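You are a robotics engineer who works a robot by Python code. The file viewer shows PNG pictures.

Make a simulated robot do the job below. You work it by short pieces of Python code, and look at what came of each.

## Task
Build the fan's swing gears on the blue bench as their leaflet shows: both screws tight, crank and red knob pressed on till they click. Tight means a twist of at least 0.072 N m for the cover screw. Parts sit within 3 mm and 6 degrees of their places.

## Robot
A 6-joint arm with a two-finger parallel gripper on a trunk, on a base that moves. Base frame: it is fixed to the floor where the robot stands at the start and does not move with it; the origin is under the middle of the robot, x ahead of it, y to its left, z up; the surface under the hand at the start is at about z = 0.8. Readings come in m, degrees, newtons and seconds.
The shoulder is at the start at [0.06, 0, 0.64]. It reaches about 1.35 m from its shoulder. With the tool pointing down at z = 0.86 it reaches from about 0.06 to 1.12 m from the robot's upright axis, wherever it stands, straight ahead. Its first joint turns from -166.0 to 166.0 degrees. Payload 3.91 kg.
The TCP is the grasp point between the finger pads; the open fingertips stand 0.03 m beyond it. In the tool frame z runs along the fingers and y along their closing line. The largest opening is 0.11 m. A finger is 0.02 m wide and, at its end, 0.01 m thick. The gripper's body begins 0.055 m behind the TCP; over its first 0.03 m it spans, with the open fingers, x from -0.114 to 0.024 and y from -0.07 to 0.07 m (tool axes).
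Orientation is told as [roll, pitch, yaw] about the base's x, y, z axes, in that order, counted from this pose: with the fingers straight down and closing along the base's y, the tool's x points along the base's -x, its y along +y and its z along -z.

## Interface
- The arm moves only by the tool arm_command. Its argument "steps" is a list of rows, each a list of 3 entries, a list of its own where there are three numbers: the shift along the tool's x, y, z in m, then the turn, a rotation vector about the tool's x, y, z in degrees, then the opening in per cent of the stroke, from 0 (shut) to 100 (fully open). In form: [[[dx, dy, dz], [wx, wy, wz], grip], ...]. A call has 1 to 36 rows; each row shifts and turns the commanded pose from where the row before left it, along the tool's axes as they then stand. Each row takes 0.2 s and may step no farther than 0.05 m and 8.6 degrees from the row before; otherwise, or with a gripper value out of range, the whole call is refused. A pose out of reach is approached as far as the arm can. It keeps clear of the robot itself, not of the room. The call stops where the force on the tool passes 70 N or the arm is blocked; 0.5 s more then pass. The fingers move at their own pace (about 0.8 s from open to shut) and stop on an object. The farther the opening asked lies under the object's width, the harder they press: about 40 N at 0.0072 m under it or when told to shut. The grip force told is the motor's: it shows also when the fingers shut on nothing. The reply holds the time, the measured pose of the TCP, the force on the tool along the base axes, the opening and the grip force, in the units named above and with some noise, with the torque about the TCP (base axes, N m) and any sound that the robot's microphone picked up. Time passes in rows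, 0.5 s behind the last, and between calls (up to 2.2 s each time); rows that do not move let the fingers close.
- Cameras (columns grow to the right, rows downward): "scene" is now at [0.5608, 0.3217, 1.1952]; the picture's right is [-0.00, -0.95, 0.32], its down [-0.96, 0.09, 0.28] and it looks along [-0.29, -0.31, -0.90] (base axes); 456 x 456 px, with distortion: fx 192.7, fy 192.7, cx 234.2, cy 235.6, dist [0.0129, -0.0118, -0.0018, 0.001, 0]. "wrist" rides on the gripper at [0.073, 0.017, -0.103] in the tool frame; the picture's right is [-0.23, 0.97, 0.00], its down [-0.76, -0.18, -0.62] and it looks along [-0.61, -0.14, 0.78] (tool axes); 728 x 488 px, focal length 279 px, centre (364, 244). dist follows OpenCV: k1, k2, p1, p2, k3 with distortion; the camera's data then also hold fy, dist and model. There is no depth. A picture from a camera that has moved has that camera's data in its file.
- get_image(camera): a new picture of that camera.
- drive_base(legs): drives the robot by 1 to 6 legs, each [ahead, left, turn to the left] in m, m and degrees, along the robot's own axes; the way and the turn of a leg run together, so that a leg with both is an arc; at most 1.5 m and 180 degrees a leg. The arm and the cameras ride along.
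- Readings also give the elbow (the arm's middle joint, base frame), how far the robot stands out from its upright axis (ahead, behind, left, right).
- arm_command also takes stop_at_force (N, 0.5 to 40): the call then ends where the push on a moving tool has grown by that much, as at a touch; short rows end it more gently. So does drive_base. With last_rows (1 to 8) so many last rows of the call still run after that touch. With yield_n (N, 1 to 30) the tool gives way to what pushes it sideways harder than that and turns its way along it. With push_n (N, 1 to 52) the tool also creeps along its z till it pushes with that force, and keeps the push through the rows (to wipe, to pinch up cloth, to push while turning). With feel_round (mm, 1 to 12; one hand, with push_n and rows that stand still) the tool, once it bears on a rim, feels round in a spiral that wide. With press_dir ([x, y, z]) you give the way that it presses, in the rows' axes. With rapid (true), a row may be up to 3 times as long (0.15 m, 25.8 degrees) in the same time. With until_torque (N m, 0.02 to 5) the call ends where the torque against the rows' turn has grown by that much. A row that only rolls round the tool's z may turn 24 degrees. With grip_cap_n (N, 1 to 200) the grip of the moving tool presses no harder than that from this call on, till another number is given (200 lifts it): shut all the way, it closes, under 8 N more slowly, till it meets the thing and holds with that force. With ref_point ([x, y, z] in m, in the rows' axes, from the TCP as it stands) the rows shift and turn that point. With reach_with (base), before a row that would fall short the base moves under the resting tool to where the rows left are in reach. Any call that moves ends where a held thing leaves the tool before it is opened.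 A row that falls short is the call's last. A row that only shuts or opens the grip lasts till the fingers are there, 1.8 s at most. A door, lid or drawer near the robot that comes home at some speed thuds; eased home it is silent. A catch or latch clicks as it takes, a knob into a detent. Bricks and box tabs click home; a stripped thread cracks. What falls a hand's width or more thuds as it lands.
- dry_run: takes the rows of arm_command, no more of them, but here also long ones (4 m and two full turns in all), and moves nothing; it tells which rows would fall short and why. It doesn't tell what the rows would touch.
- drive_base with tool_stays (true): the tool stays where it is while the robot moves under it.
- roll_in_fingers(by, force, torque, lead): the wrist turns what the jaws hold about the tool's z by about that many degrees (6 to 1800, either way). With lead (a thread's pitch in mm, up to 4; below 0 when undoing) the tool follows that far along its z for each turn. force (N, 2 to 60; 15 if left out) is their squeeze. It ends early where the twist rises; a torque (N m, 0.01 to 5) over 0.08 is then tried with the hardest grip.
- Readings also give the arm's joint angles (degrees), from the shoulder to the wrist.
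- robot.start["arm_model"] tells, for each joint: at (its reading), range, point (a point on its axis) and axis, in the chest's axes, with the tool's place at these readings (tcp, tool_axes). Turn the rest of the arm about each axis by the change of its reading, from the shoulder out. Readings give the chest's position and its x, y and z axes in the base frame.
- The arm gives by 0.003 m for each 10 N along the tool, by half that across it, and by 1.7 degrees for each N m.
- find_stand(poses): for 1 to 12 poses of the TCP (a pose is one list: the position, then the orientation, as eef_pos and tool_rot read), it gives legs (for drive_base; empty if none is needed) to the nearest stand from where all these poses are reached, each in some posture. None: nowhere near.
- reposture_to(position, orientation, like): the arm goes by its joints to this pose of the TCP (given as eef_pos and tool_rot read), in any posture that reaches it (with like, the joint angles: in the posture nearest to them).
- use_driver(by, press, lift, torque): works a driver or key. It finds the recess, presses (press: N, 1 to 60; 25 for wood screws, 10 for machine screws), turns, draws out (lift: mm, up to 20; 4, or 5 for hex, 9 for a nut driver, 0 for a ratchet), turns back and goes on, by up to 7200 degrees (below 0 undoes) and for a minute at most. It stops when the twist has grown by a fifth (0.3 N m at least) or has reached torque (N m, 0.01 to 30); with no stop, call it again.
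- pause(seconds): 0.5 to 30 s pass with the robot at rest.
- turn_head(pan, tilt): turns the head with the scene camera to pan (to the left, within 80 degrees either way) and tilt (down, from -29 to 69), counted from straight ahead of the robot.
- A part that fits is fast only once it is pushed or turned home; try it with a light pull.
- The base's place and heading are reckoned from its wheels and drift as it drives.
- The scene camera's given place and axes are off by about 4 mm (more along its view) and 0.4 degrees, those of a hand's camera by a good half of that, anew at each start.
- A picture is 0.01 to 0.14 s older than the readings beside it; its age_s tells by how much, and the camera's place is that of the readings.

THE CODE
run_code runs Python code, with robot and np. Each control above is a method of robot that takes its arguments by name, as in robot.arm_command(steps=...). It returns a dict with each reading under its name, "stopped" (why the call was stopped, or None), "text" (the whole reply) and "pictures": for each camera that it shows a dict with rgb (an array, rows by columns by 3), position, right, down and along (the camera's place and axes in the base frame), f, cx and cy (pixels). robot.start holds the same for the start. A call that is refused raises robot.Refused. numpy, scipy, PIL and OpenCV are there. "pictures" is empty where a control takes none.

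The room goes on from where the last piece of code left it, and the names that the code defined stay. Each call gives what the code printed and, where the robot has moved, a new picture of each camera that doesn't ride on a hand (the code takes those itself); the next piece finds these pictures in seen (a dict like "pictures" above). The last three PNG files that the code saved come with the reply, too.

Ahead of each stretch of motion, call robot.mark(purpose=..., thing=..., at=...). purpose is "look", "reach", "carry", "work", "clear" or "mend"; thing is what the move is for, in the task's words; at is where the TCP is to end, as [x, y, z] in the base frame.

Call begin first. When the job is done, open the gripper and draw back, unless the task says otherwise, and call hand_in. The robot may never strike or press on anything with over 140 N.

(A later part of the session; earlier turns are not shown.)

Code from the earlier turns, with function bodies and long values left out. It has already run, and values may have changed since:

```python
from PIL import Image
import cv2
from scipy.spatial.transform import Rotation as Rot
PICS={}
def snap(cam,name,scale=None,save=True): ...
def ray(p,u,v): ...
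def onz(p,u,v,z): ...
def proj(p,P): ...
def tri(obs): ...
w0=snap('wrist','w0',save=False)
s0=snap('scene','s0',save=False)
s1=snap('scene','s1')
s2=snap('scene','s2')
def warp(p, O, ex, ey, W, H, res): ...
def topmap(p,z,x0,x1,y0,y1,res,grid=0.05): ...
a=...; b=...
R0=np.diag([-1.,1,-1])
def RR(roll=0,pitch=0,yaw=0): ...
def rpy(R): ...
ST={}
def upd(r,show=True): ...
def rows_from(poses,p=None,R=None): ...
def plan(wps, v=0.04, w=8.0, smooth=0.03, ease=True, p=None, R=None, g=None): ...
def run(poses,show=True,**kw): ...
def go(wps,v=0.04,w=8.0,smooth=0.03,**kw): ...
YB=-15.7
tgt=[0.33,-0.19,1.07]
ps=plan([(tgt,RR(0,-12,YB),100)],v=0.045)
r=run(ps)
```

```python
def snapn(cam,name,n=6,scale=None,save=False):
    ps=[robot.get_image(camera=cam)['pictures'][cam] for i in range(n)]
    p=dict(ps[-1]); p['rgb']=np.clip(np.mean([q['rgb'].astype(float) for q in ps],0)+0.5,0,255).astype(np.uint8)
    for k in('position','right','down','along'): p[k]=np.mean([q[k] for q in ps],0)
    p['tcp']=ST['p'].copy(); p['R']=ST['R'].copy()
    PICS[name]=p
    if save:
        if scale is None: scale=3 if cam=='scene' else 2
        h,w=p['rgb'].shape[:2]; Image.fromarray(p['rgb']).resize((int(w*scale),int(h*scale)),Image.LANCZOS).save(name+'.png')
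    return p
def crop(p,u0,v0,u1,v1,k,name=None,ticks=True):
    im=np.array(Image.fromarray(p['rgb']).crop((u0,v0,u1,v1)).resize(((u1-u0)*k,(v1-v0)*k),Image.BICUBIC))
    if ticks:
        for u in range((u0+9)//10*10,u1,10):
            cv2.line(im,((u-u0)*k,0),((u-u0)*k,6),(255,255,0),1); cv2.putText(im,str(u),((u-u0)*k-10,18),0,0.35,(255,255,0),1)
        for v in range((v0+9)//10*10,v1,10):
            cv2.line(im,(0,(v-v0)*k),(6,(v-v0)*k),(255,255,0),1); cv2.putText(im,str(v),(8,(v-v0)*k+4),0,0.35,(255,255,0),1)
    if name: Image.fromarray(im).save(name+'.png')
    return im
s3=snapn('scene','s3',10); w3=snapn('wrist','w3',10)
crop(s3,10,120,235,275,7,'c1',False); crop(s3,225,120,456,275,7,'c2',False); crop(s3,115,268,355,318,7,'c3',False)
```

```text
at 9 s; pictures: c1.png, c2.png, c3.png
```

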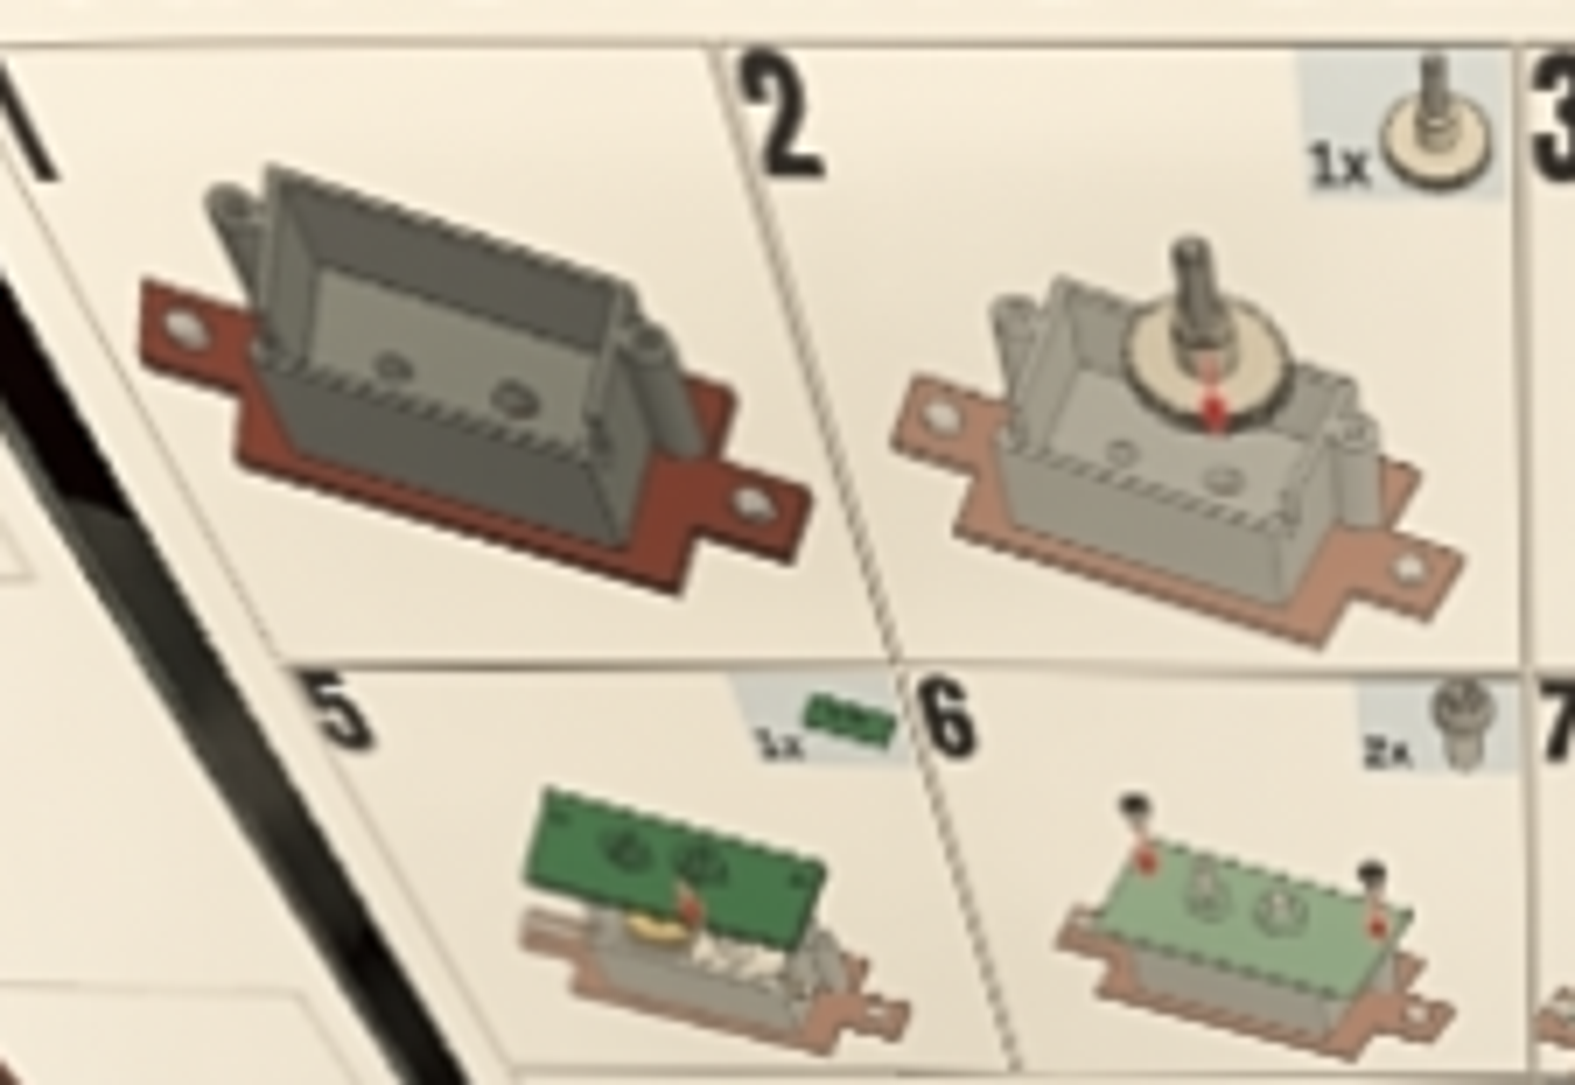

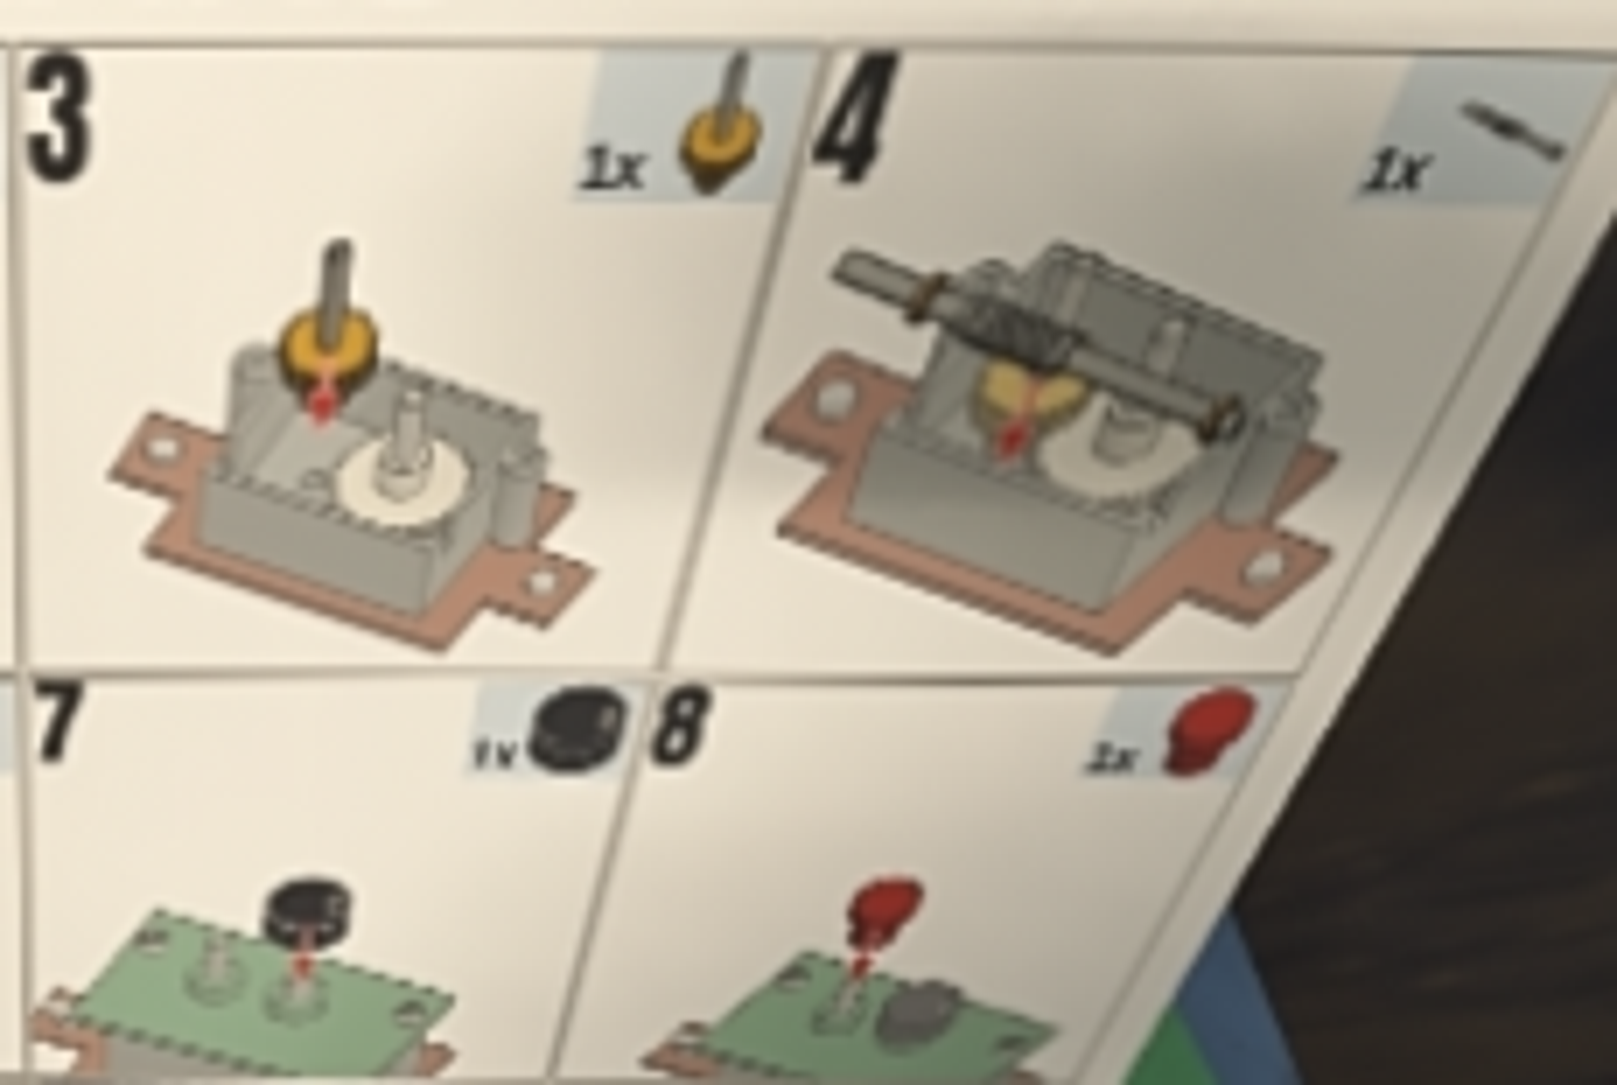

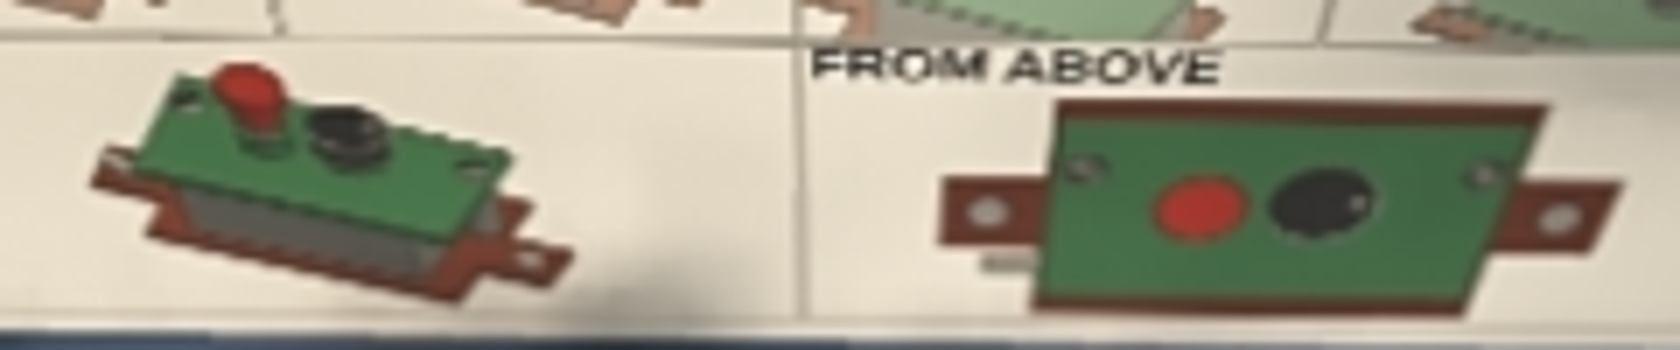

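```python
def tile(ims,name,cols=2):
    H=max(i.shape[0] for i in ims);W=max(i.shape[1] for i in ims)
    rows=(len(ims)+cols-1)//cols
    out=np.zeros((H*rows,W*cols,3),np.uint8)
    for k,i in enumerate(ims): out[k//cols*H:k//cols*H+i.shape[0],k%cols*W:k%cols*W+i.shape[1]]=i
    Image.fromarray(out).save(name+'.png')
tile([crop(w3,230,118,270,158,12),crop(s3,320,358,360,398,12),crop(w3,385,45,425,85,12),crop(s3,170,395,210,435,12),crop(w3,208,205,248,245,12),crop(s3,370,258,410,298,12)],'c1',3)
crop(w3,255,150,470,312,7,'c2')
tile([crop(w0,395,95,500,200,7),crop(s0,15,95,125,205,7),crop(s2,325,110,456,220,6),crop(w0,285,110,390,185,7)],'c3',2)
```

```text
at 9 s; pictures: c1.png, c2.png, c3.png
```

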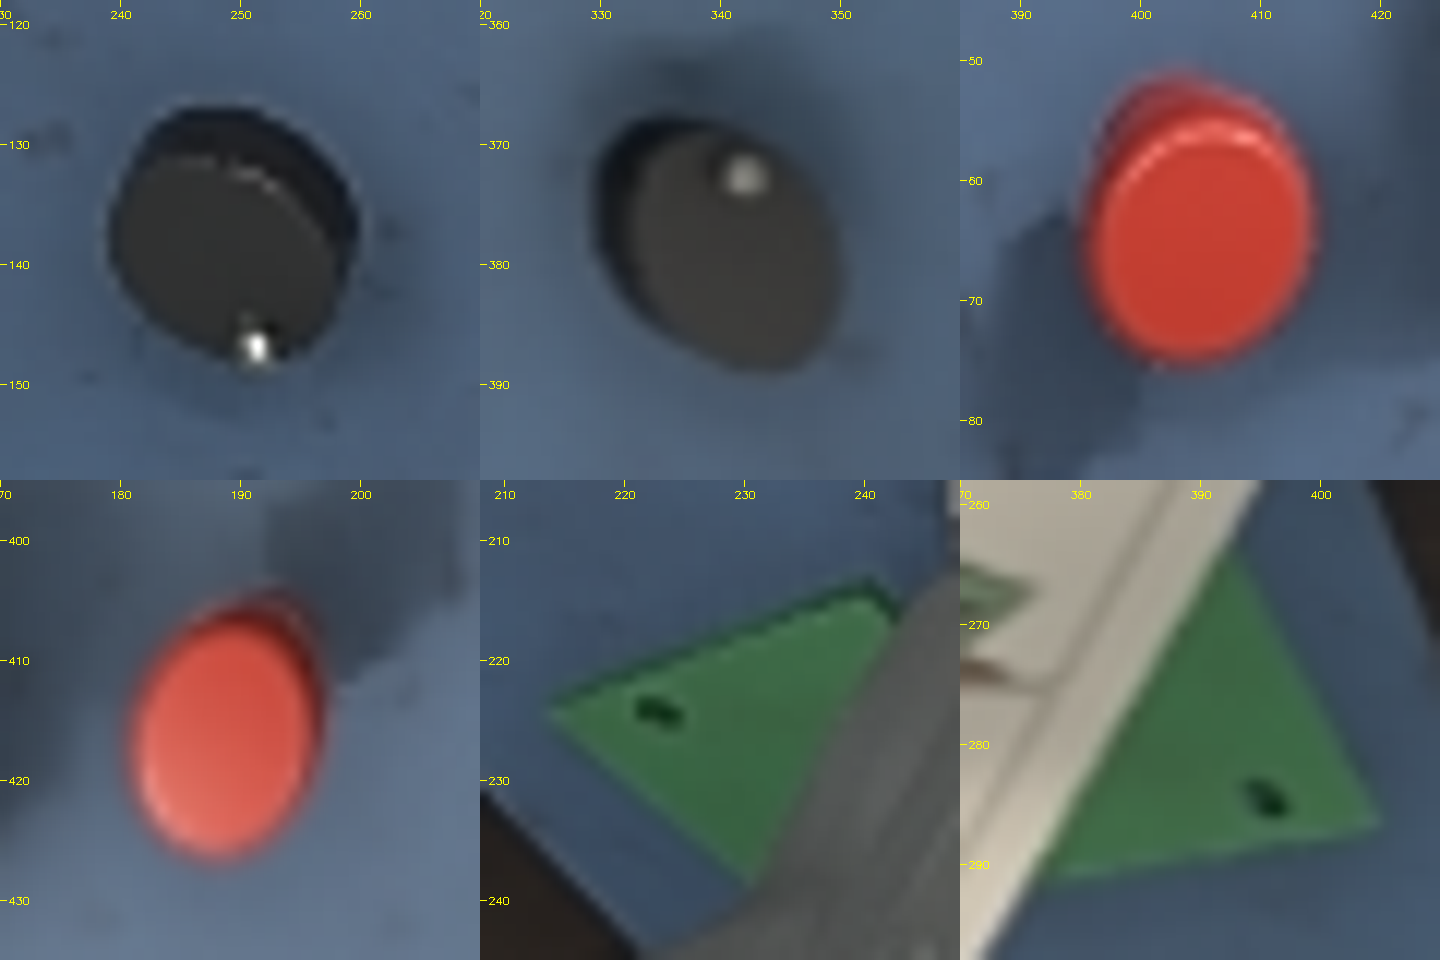

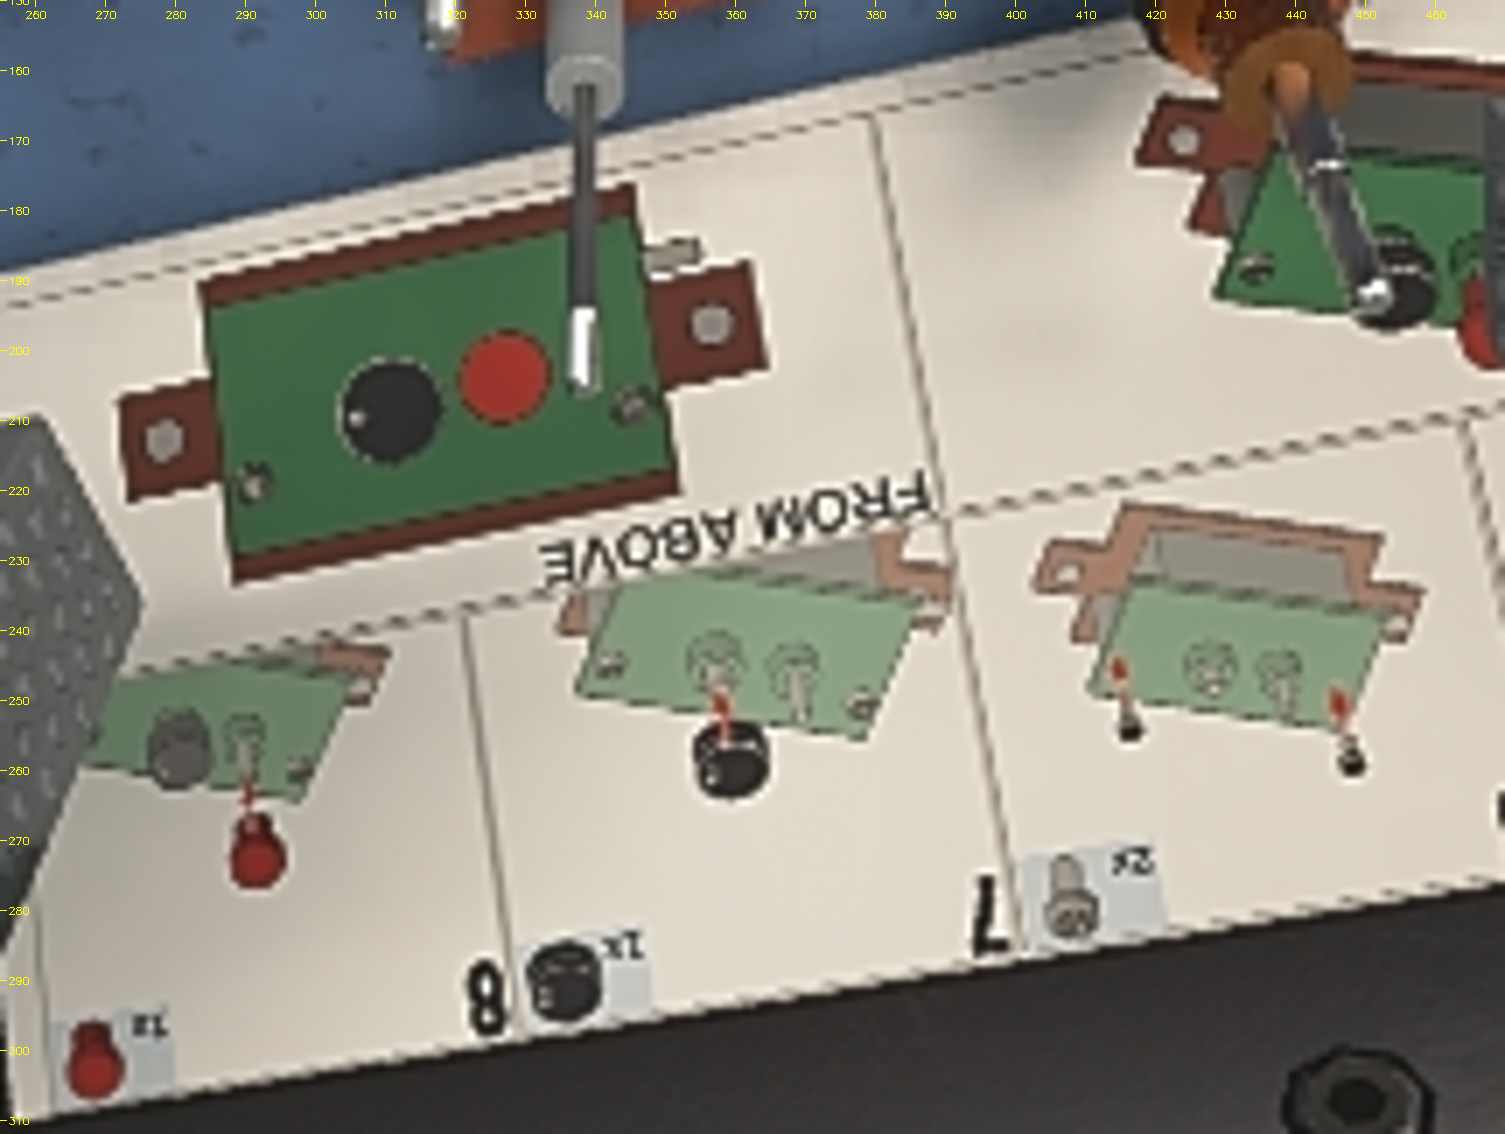

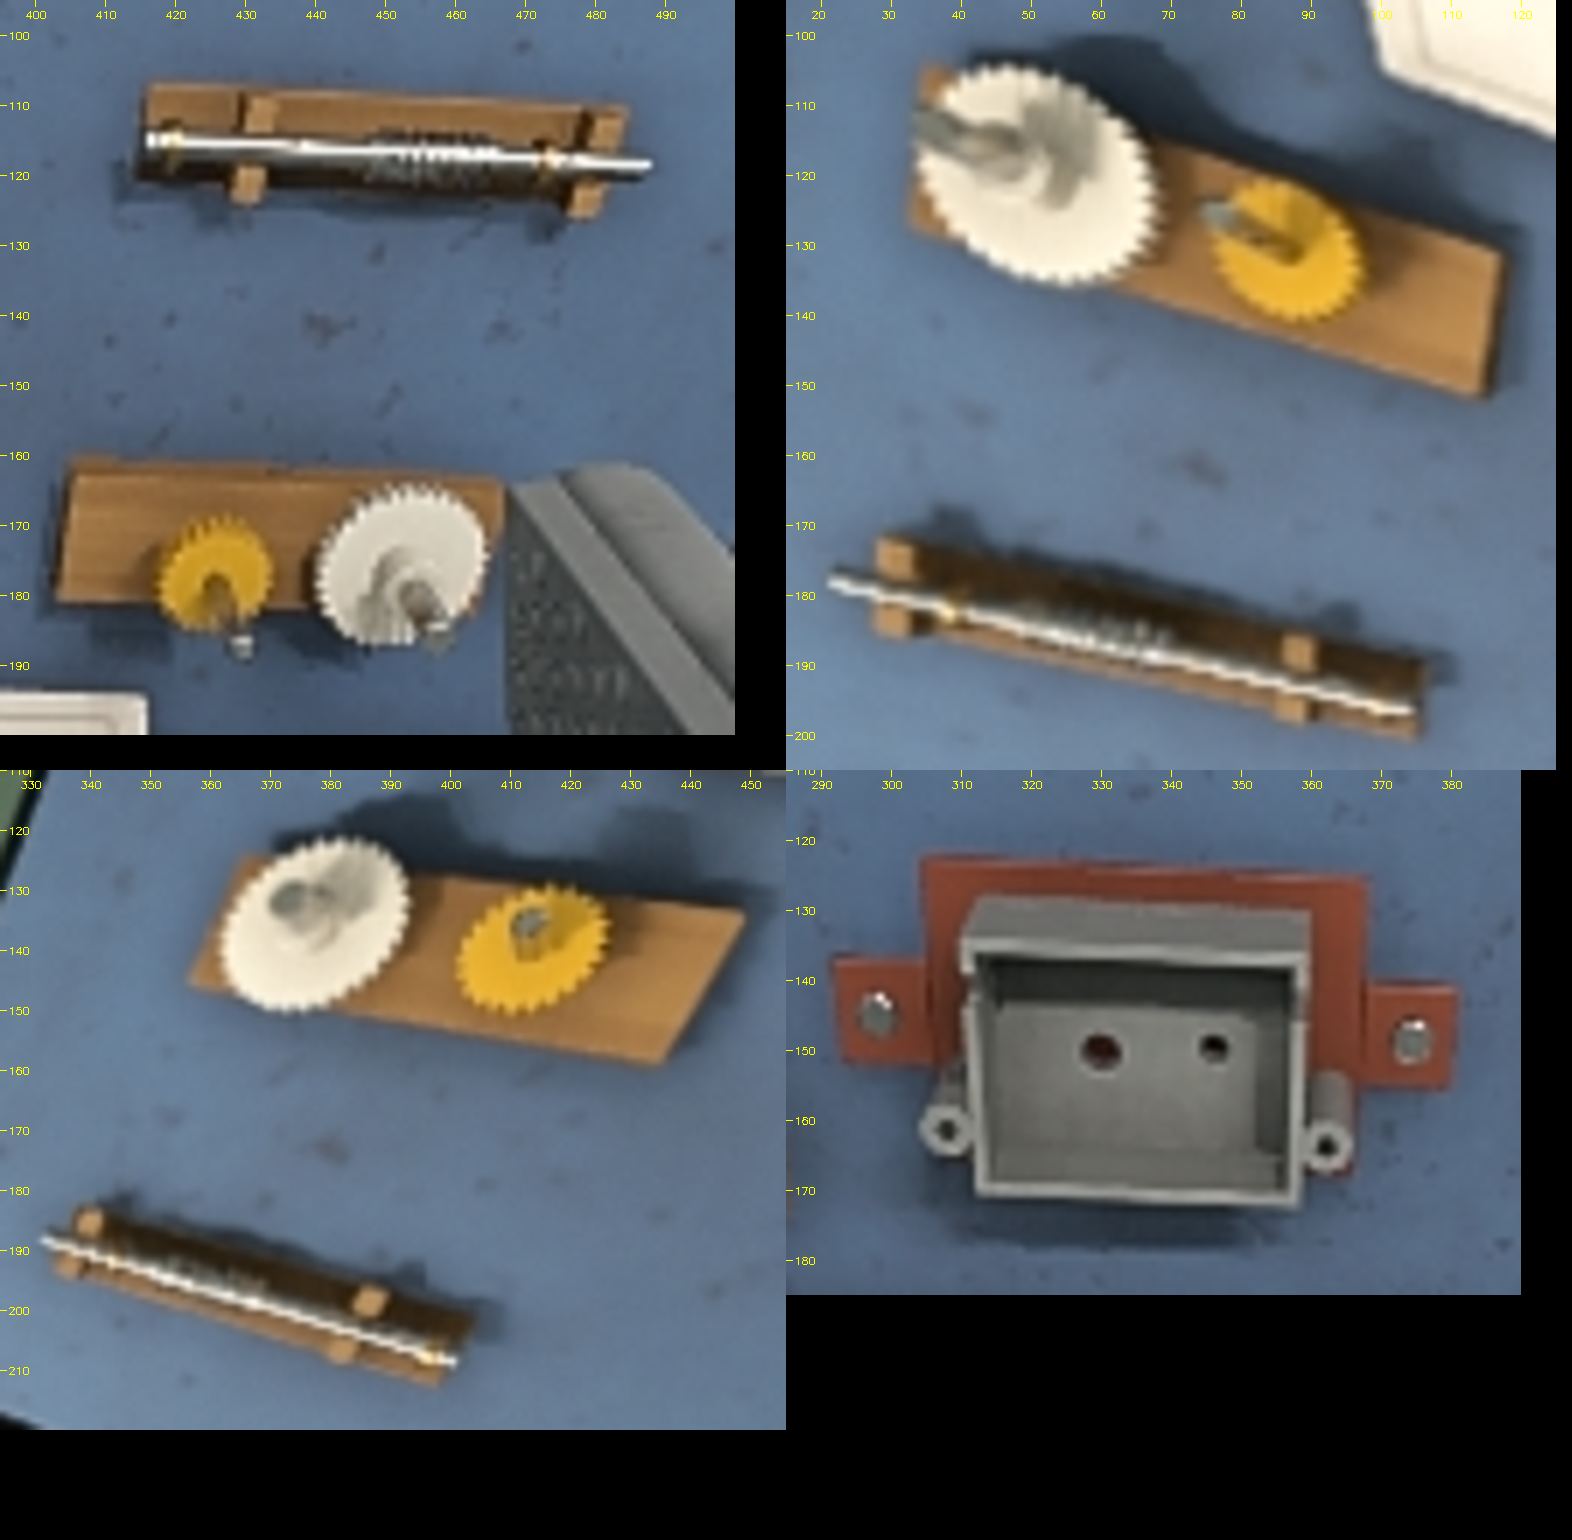

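```python
robot.mark(purpose='reach',thing='white gear',at=[0.635,0.468,0.86])
upd(robot.turn_head(pan=0,tilt=22))
go([([0.42,0.04,1.04],RR(0,-6,YB),80),([0.545,0.285,0.93],RR(0,0,YB),60)],v=0.045,smooth=0.1)
print(ST['r']['stands out'])
s4=snapn('scene','s4',8,save=True); w4=snapn('wrist','w4',8,save=True)
```

```text
t 10.2 pos [0.3301, -0.1898, 1.0701] rot [0.2, -12.0, -15.9] F [-0.3, 0.6, -0.1] M [-0.02, 0.01, -0.01] w 0.1101 ff 0.1 stopped None J [38.2, -29.5, 0.0, 114.7, 4.8, 83.8, -22.3]
t 14.2 pos [0.5454, 0.2833, 0.932] rot [0.0, -0.3, -15.7] F [-0.1, -0.3, 0.1] M [-0.02, 0.02, -0.04] w 0.0675 ff 0.0 stopped None J [-30.5, -2.7, 0.0, 107.7, -0.2, 74.7, 46.3]
  | joints allow a turn about the tool's z of: [120.0, -210.0]
[0.663, 0.305, 0.349, 0.305]
at 14 s; pictures: scene, s4.png, w4.png
```

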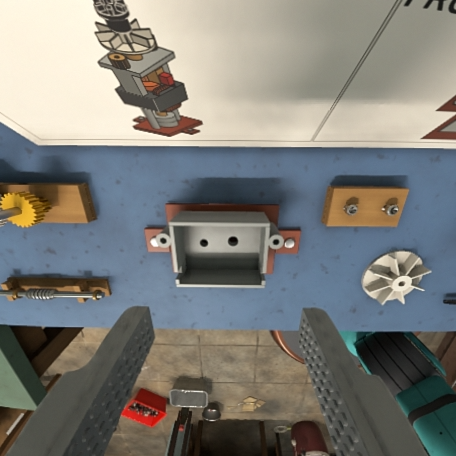

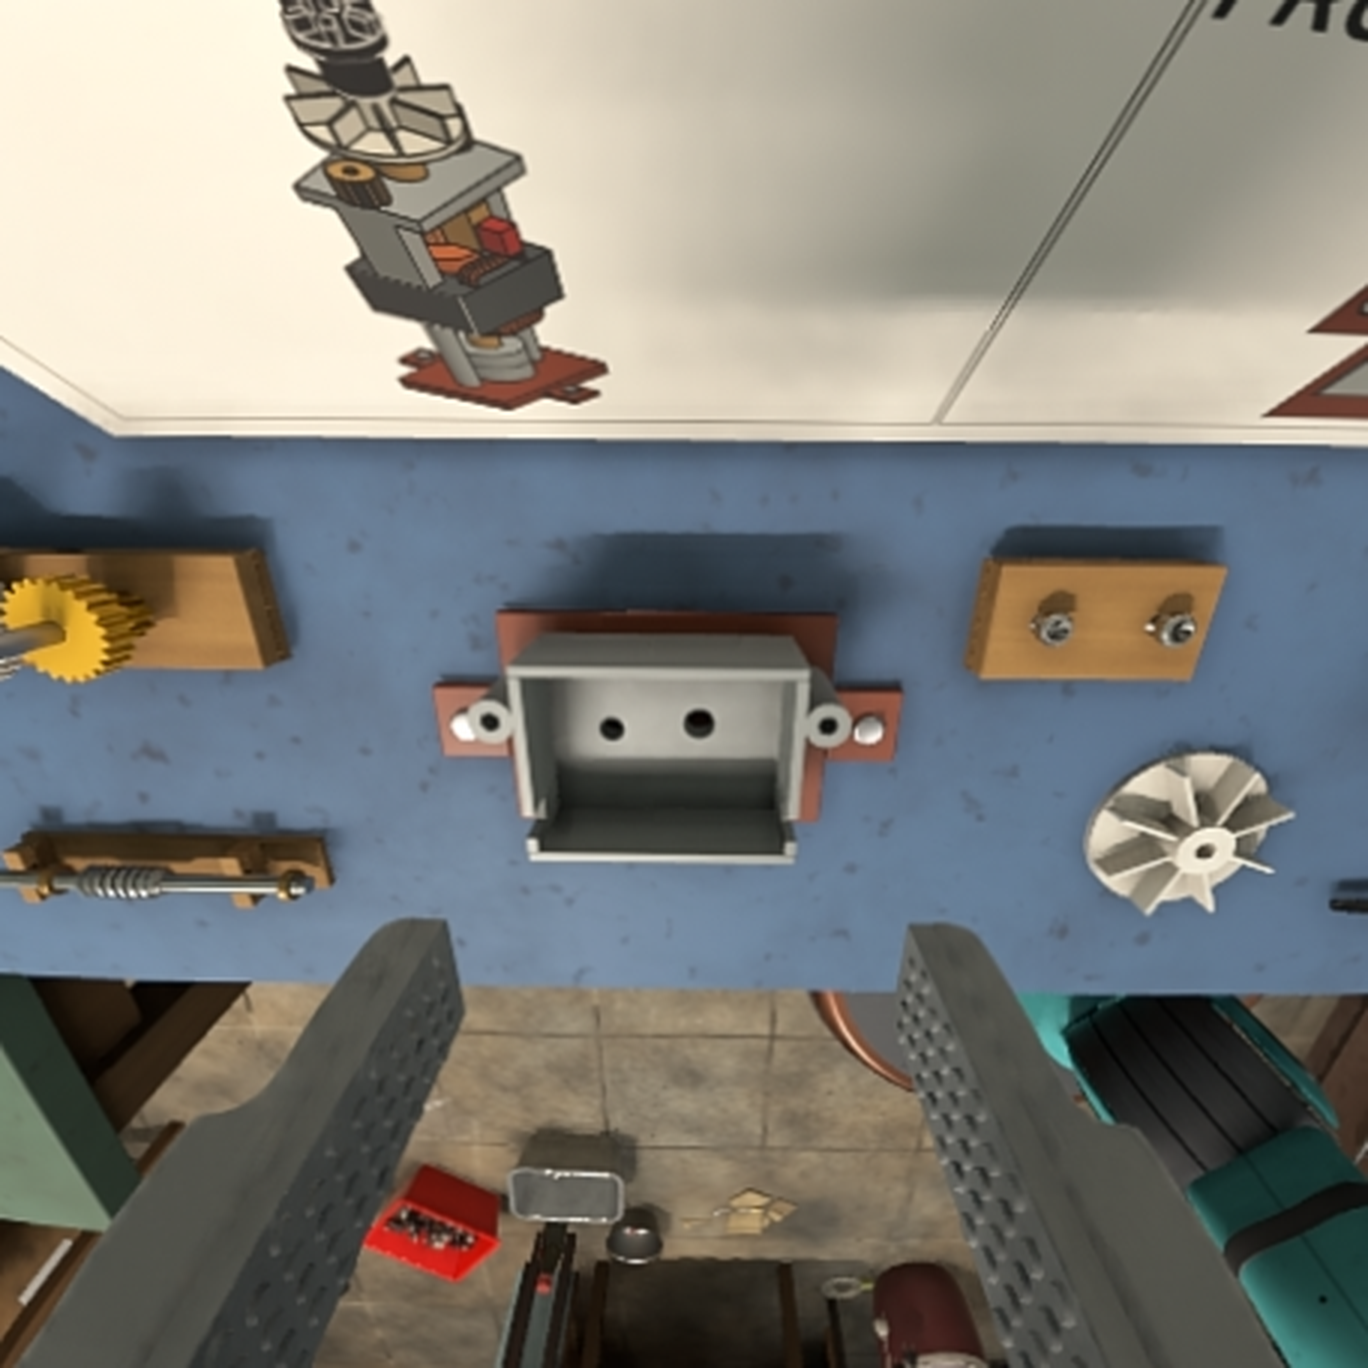

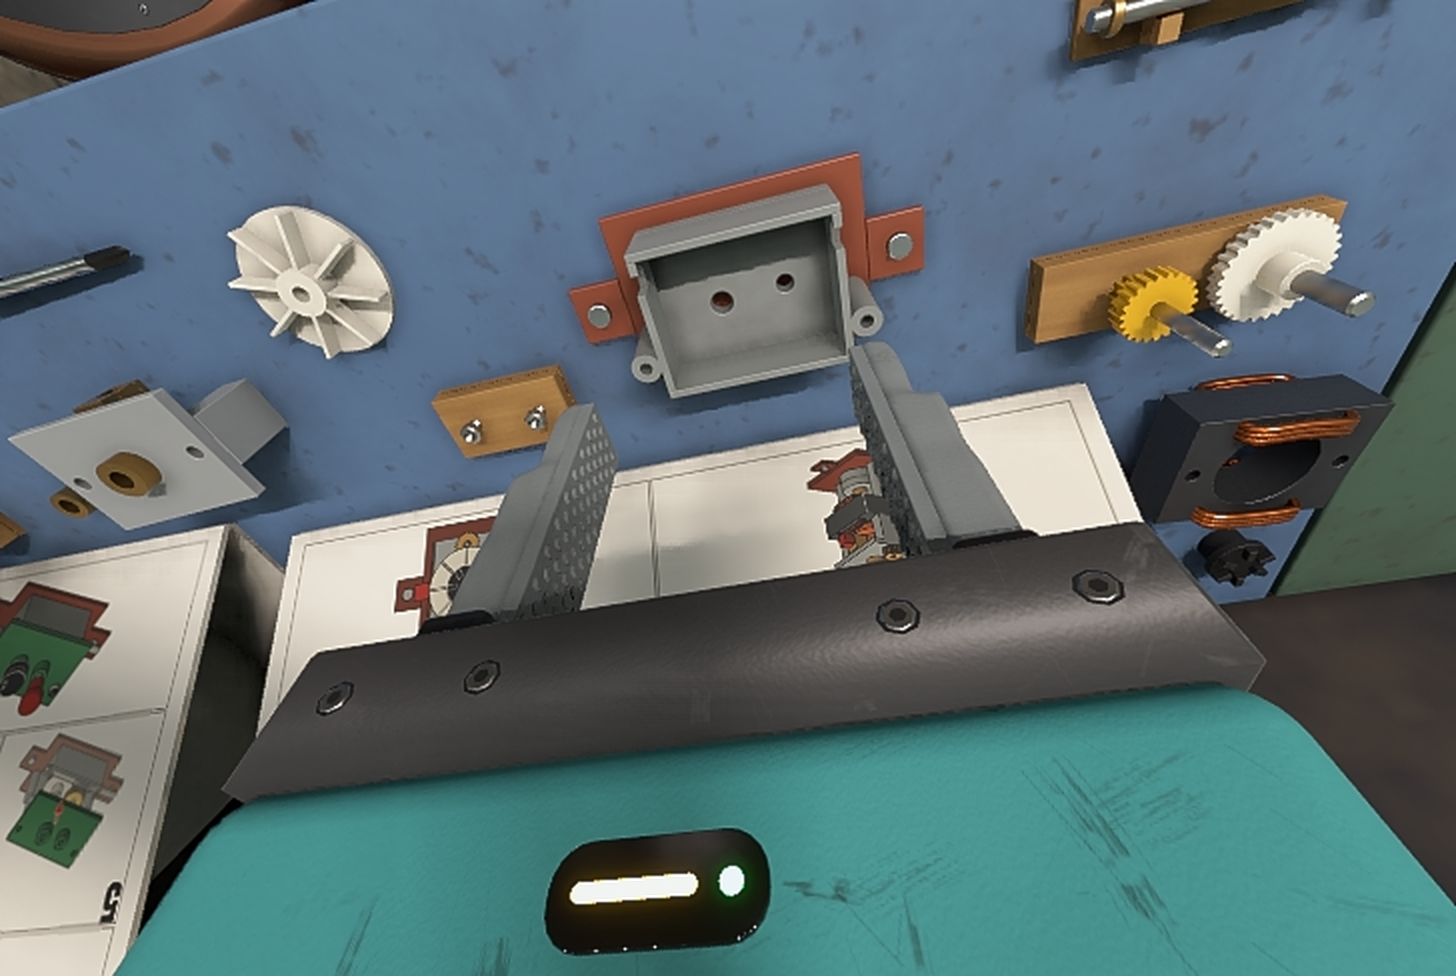

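```python
for n in ['w0','s0','w3','s3','w4','s4']:
    p=PICS[n]
    if 'tcp' not in p: p['tcp']=np.array([0.4784,0.3521,1.155]); p['R']=RR()
    print(n,p['R'].T@(p['position']-p['tcp']),p['R'].T@p['right'],p['R'].T@p['along'])
crop(w4,275,68,475,208,7,'c1'); crop(s4,125,195,335,345,7,'c2')
tile([crop(w4,510,90,700,190,7),crop(s4,0,175,120,310,6)],'c3',1)
```

```text
w0 [ 0.0737  0.0185 -0.1038] [-0.2272  0.9739 -0.0004] [-0.6056 -0.1411  0.7831]
s0 [-0.0824 -0.0304 -0.0402] [ 0.0002 -0.9459 -0.3244] [ 0.2916 -0.3102  0.9048]
w3 [ 0.0752  0.0167 -0.1035] [-0.2291  0.9735  0.0004] [-0.6061 -0.1429  0.7824]
s3 [-0.1323 -0.0001 -0.0482] [ 0.     -1.     -0.0011] [-0.2598 -0.0011  0.9657]
w4 [ 0.0753  0.0197 -0.1015] [-0.2276  0.9738  0.0009] [-0.6057 -0.1423  0.7829]
s4 [-0.0731  0.001  -0.0346] [ 0.0005 -1.     -0.0015] [ 0.3762 -0.0011  0.9265]
at 14 s; pictures: c1.png, c2.png, c3.png
```

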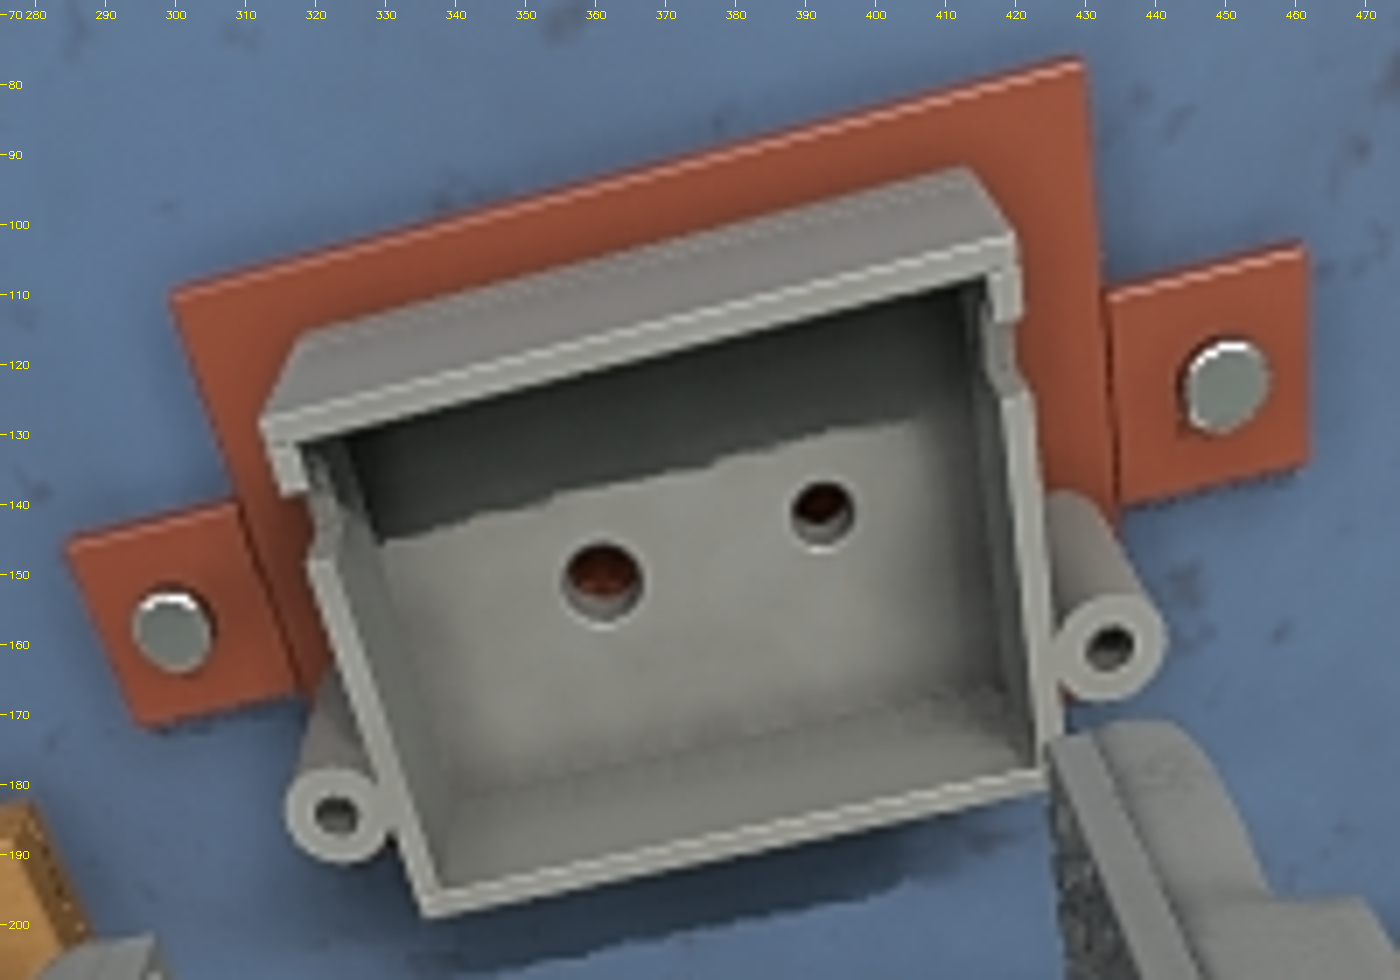

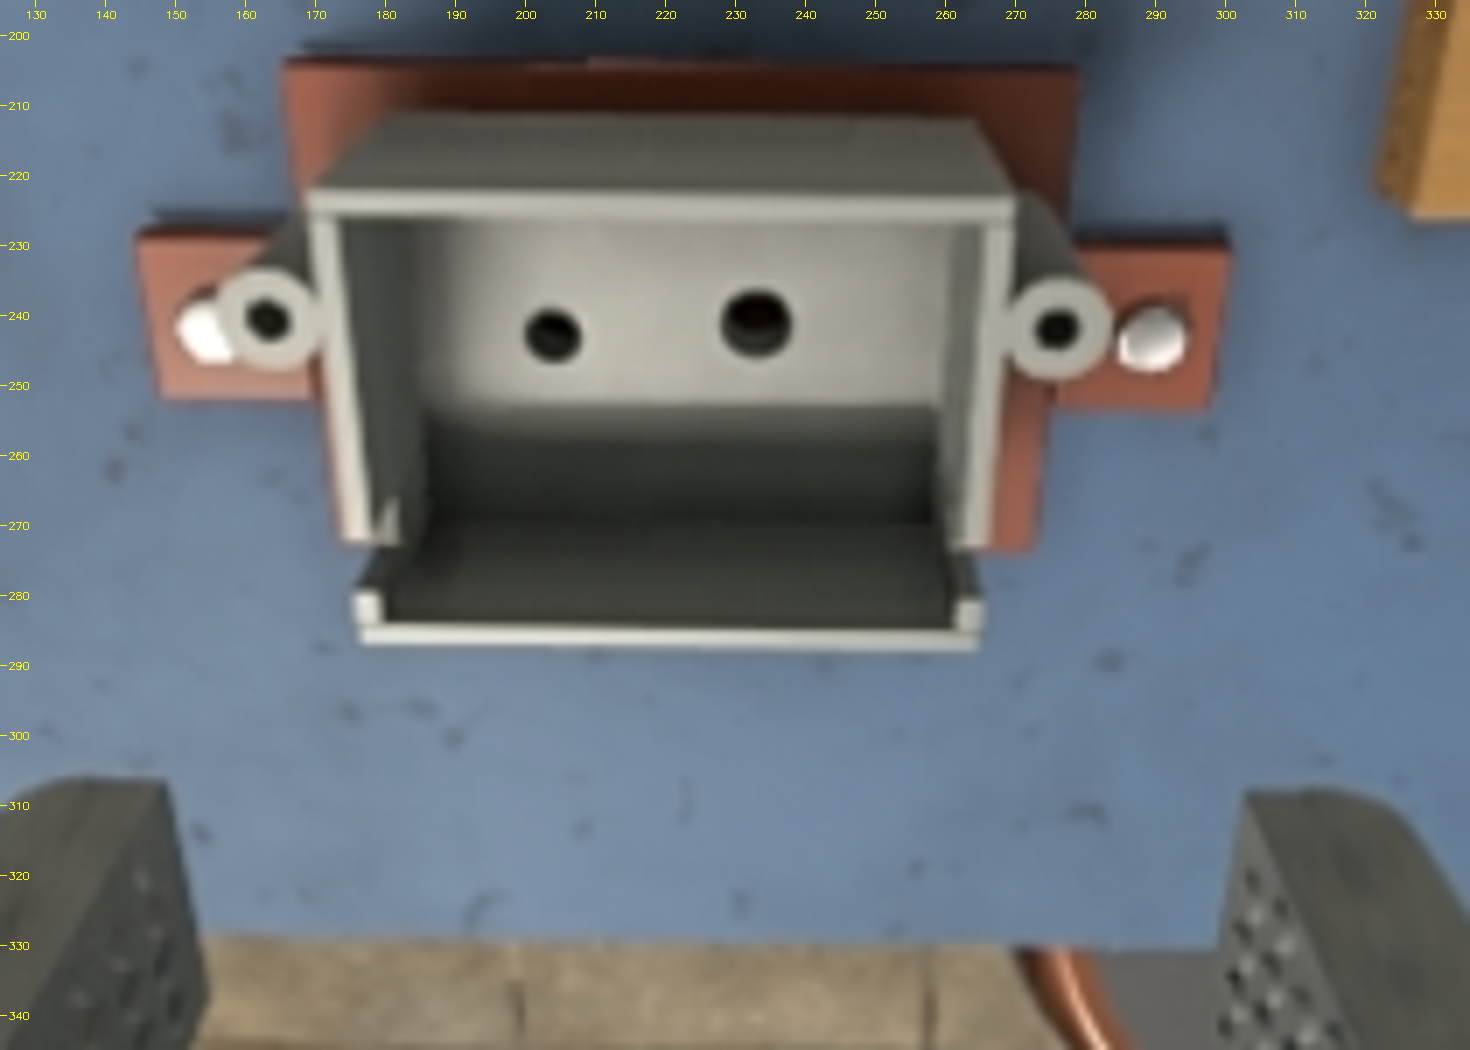

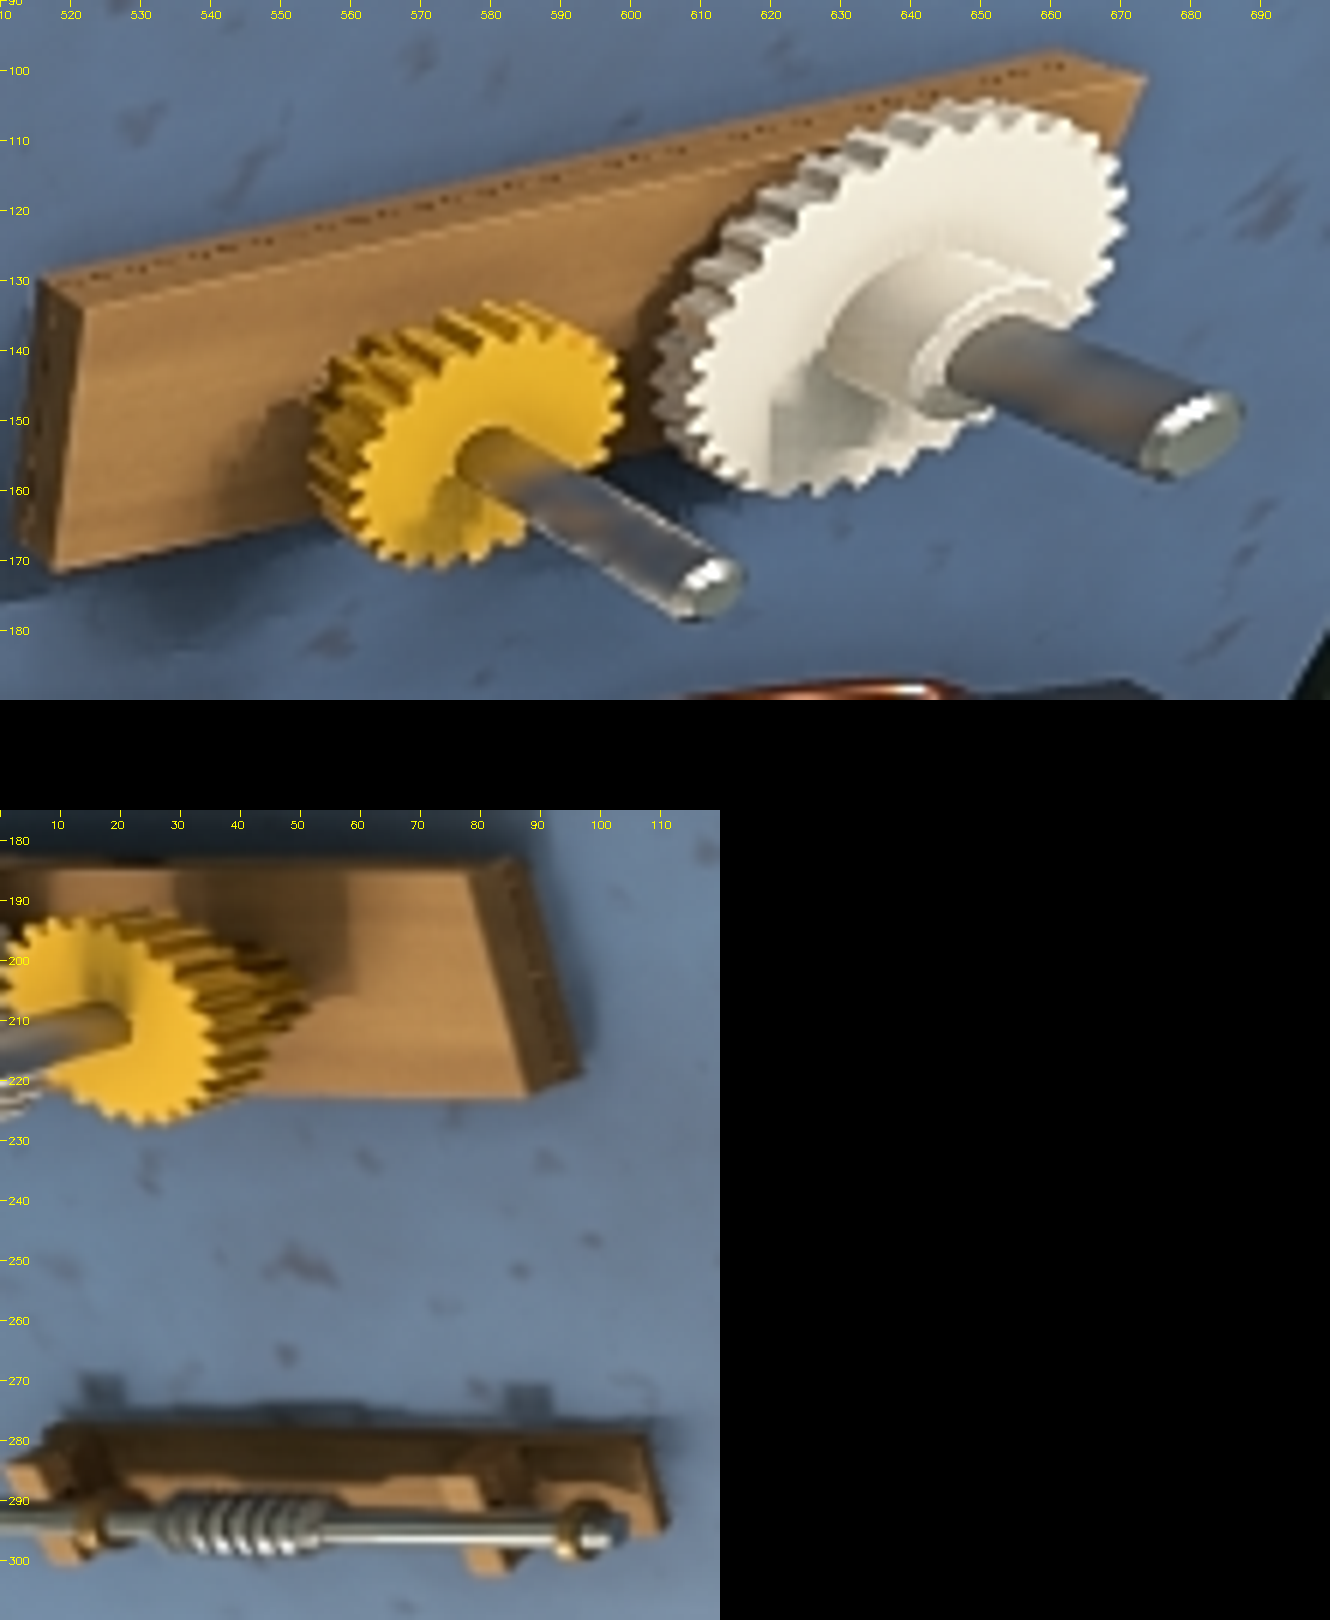

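```python
tile([crop(w4,275,190,325,250,10),crop(w4,410,160,460,220,10),crop(s4,125,295,175,355,10),crop(w3,235,200,285,260,10),crop(w3,455,150,505,210,10),crop(s4,280,295,330,355,10)],'c1',3)
tile([crop(w4,210,175,300,240,10),crop(s4,318,178,415,232,10)],'c2',1)
```

```text
at 14 s; pictures: c1.png, c2.png
```

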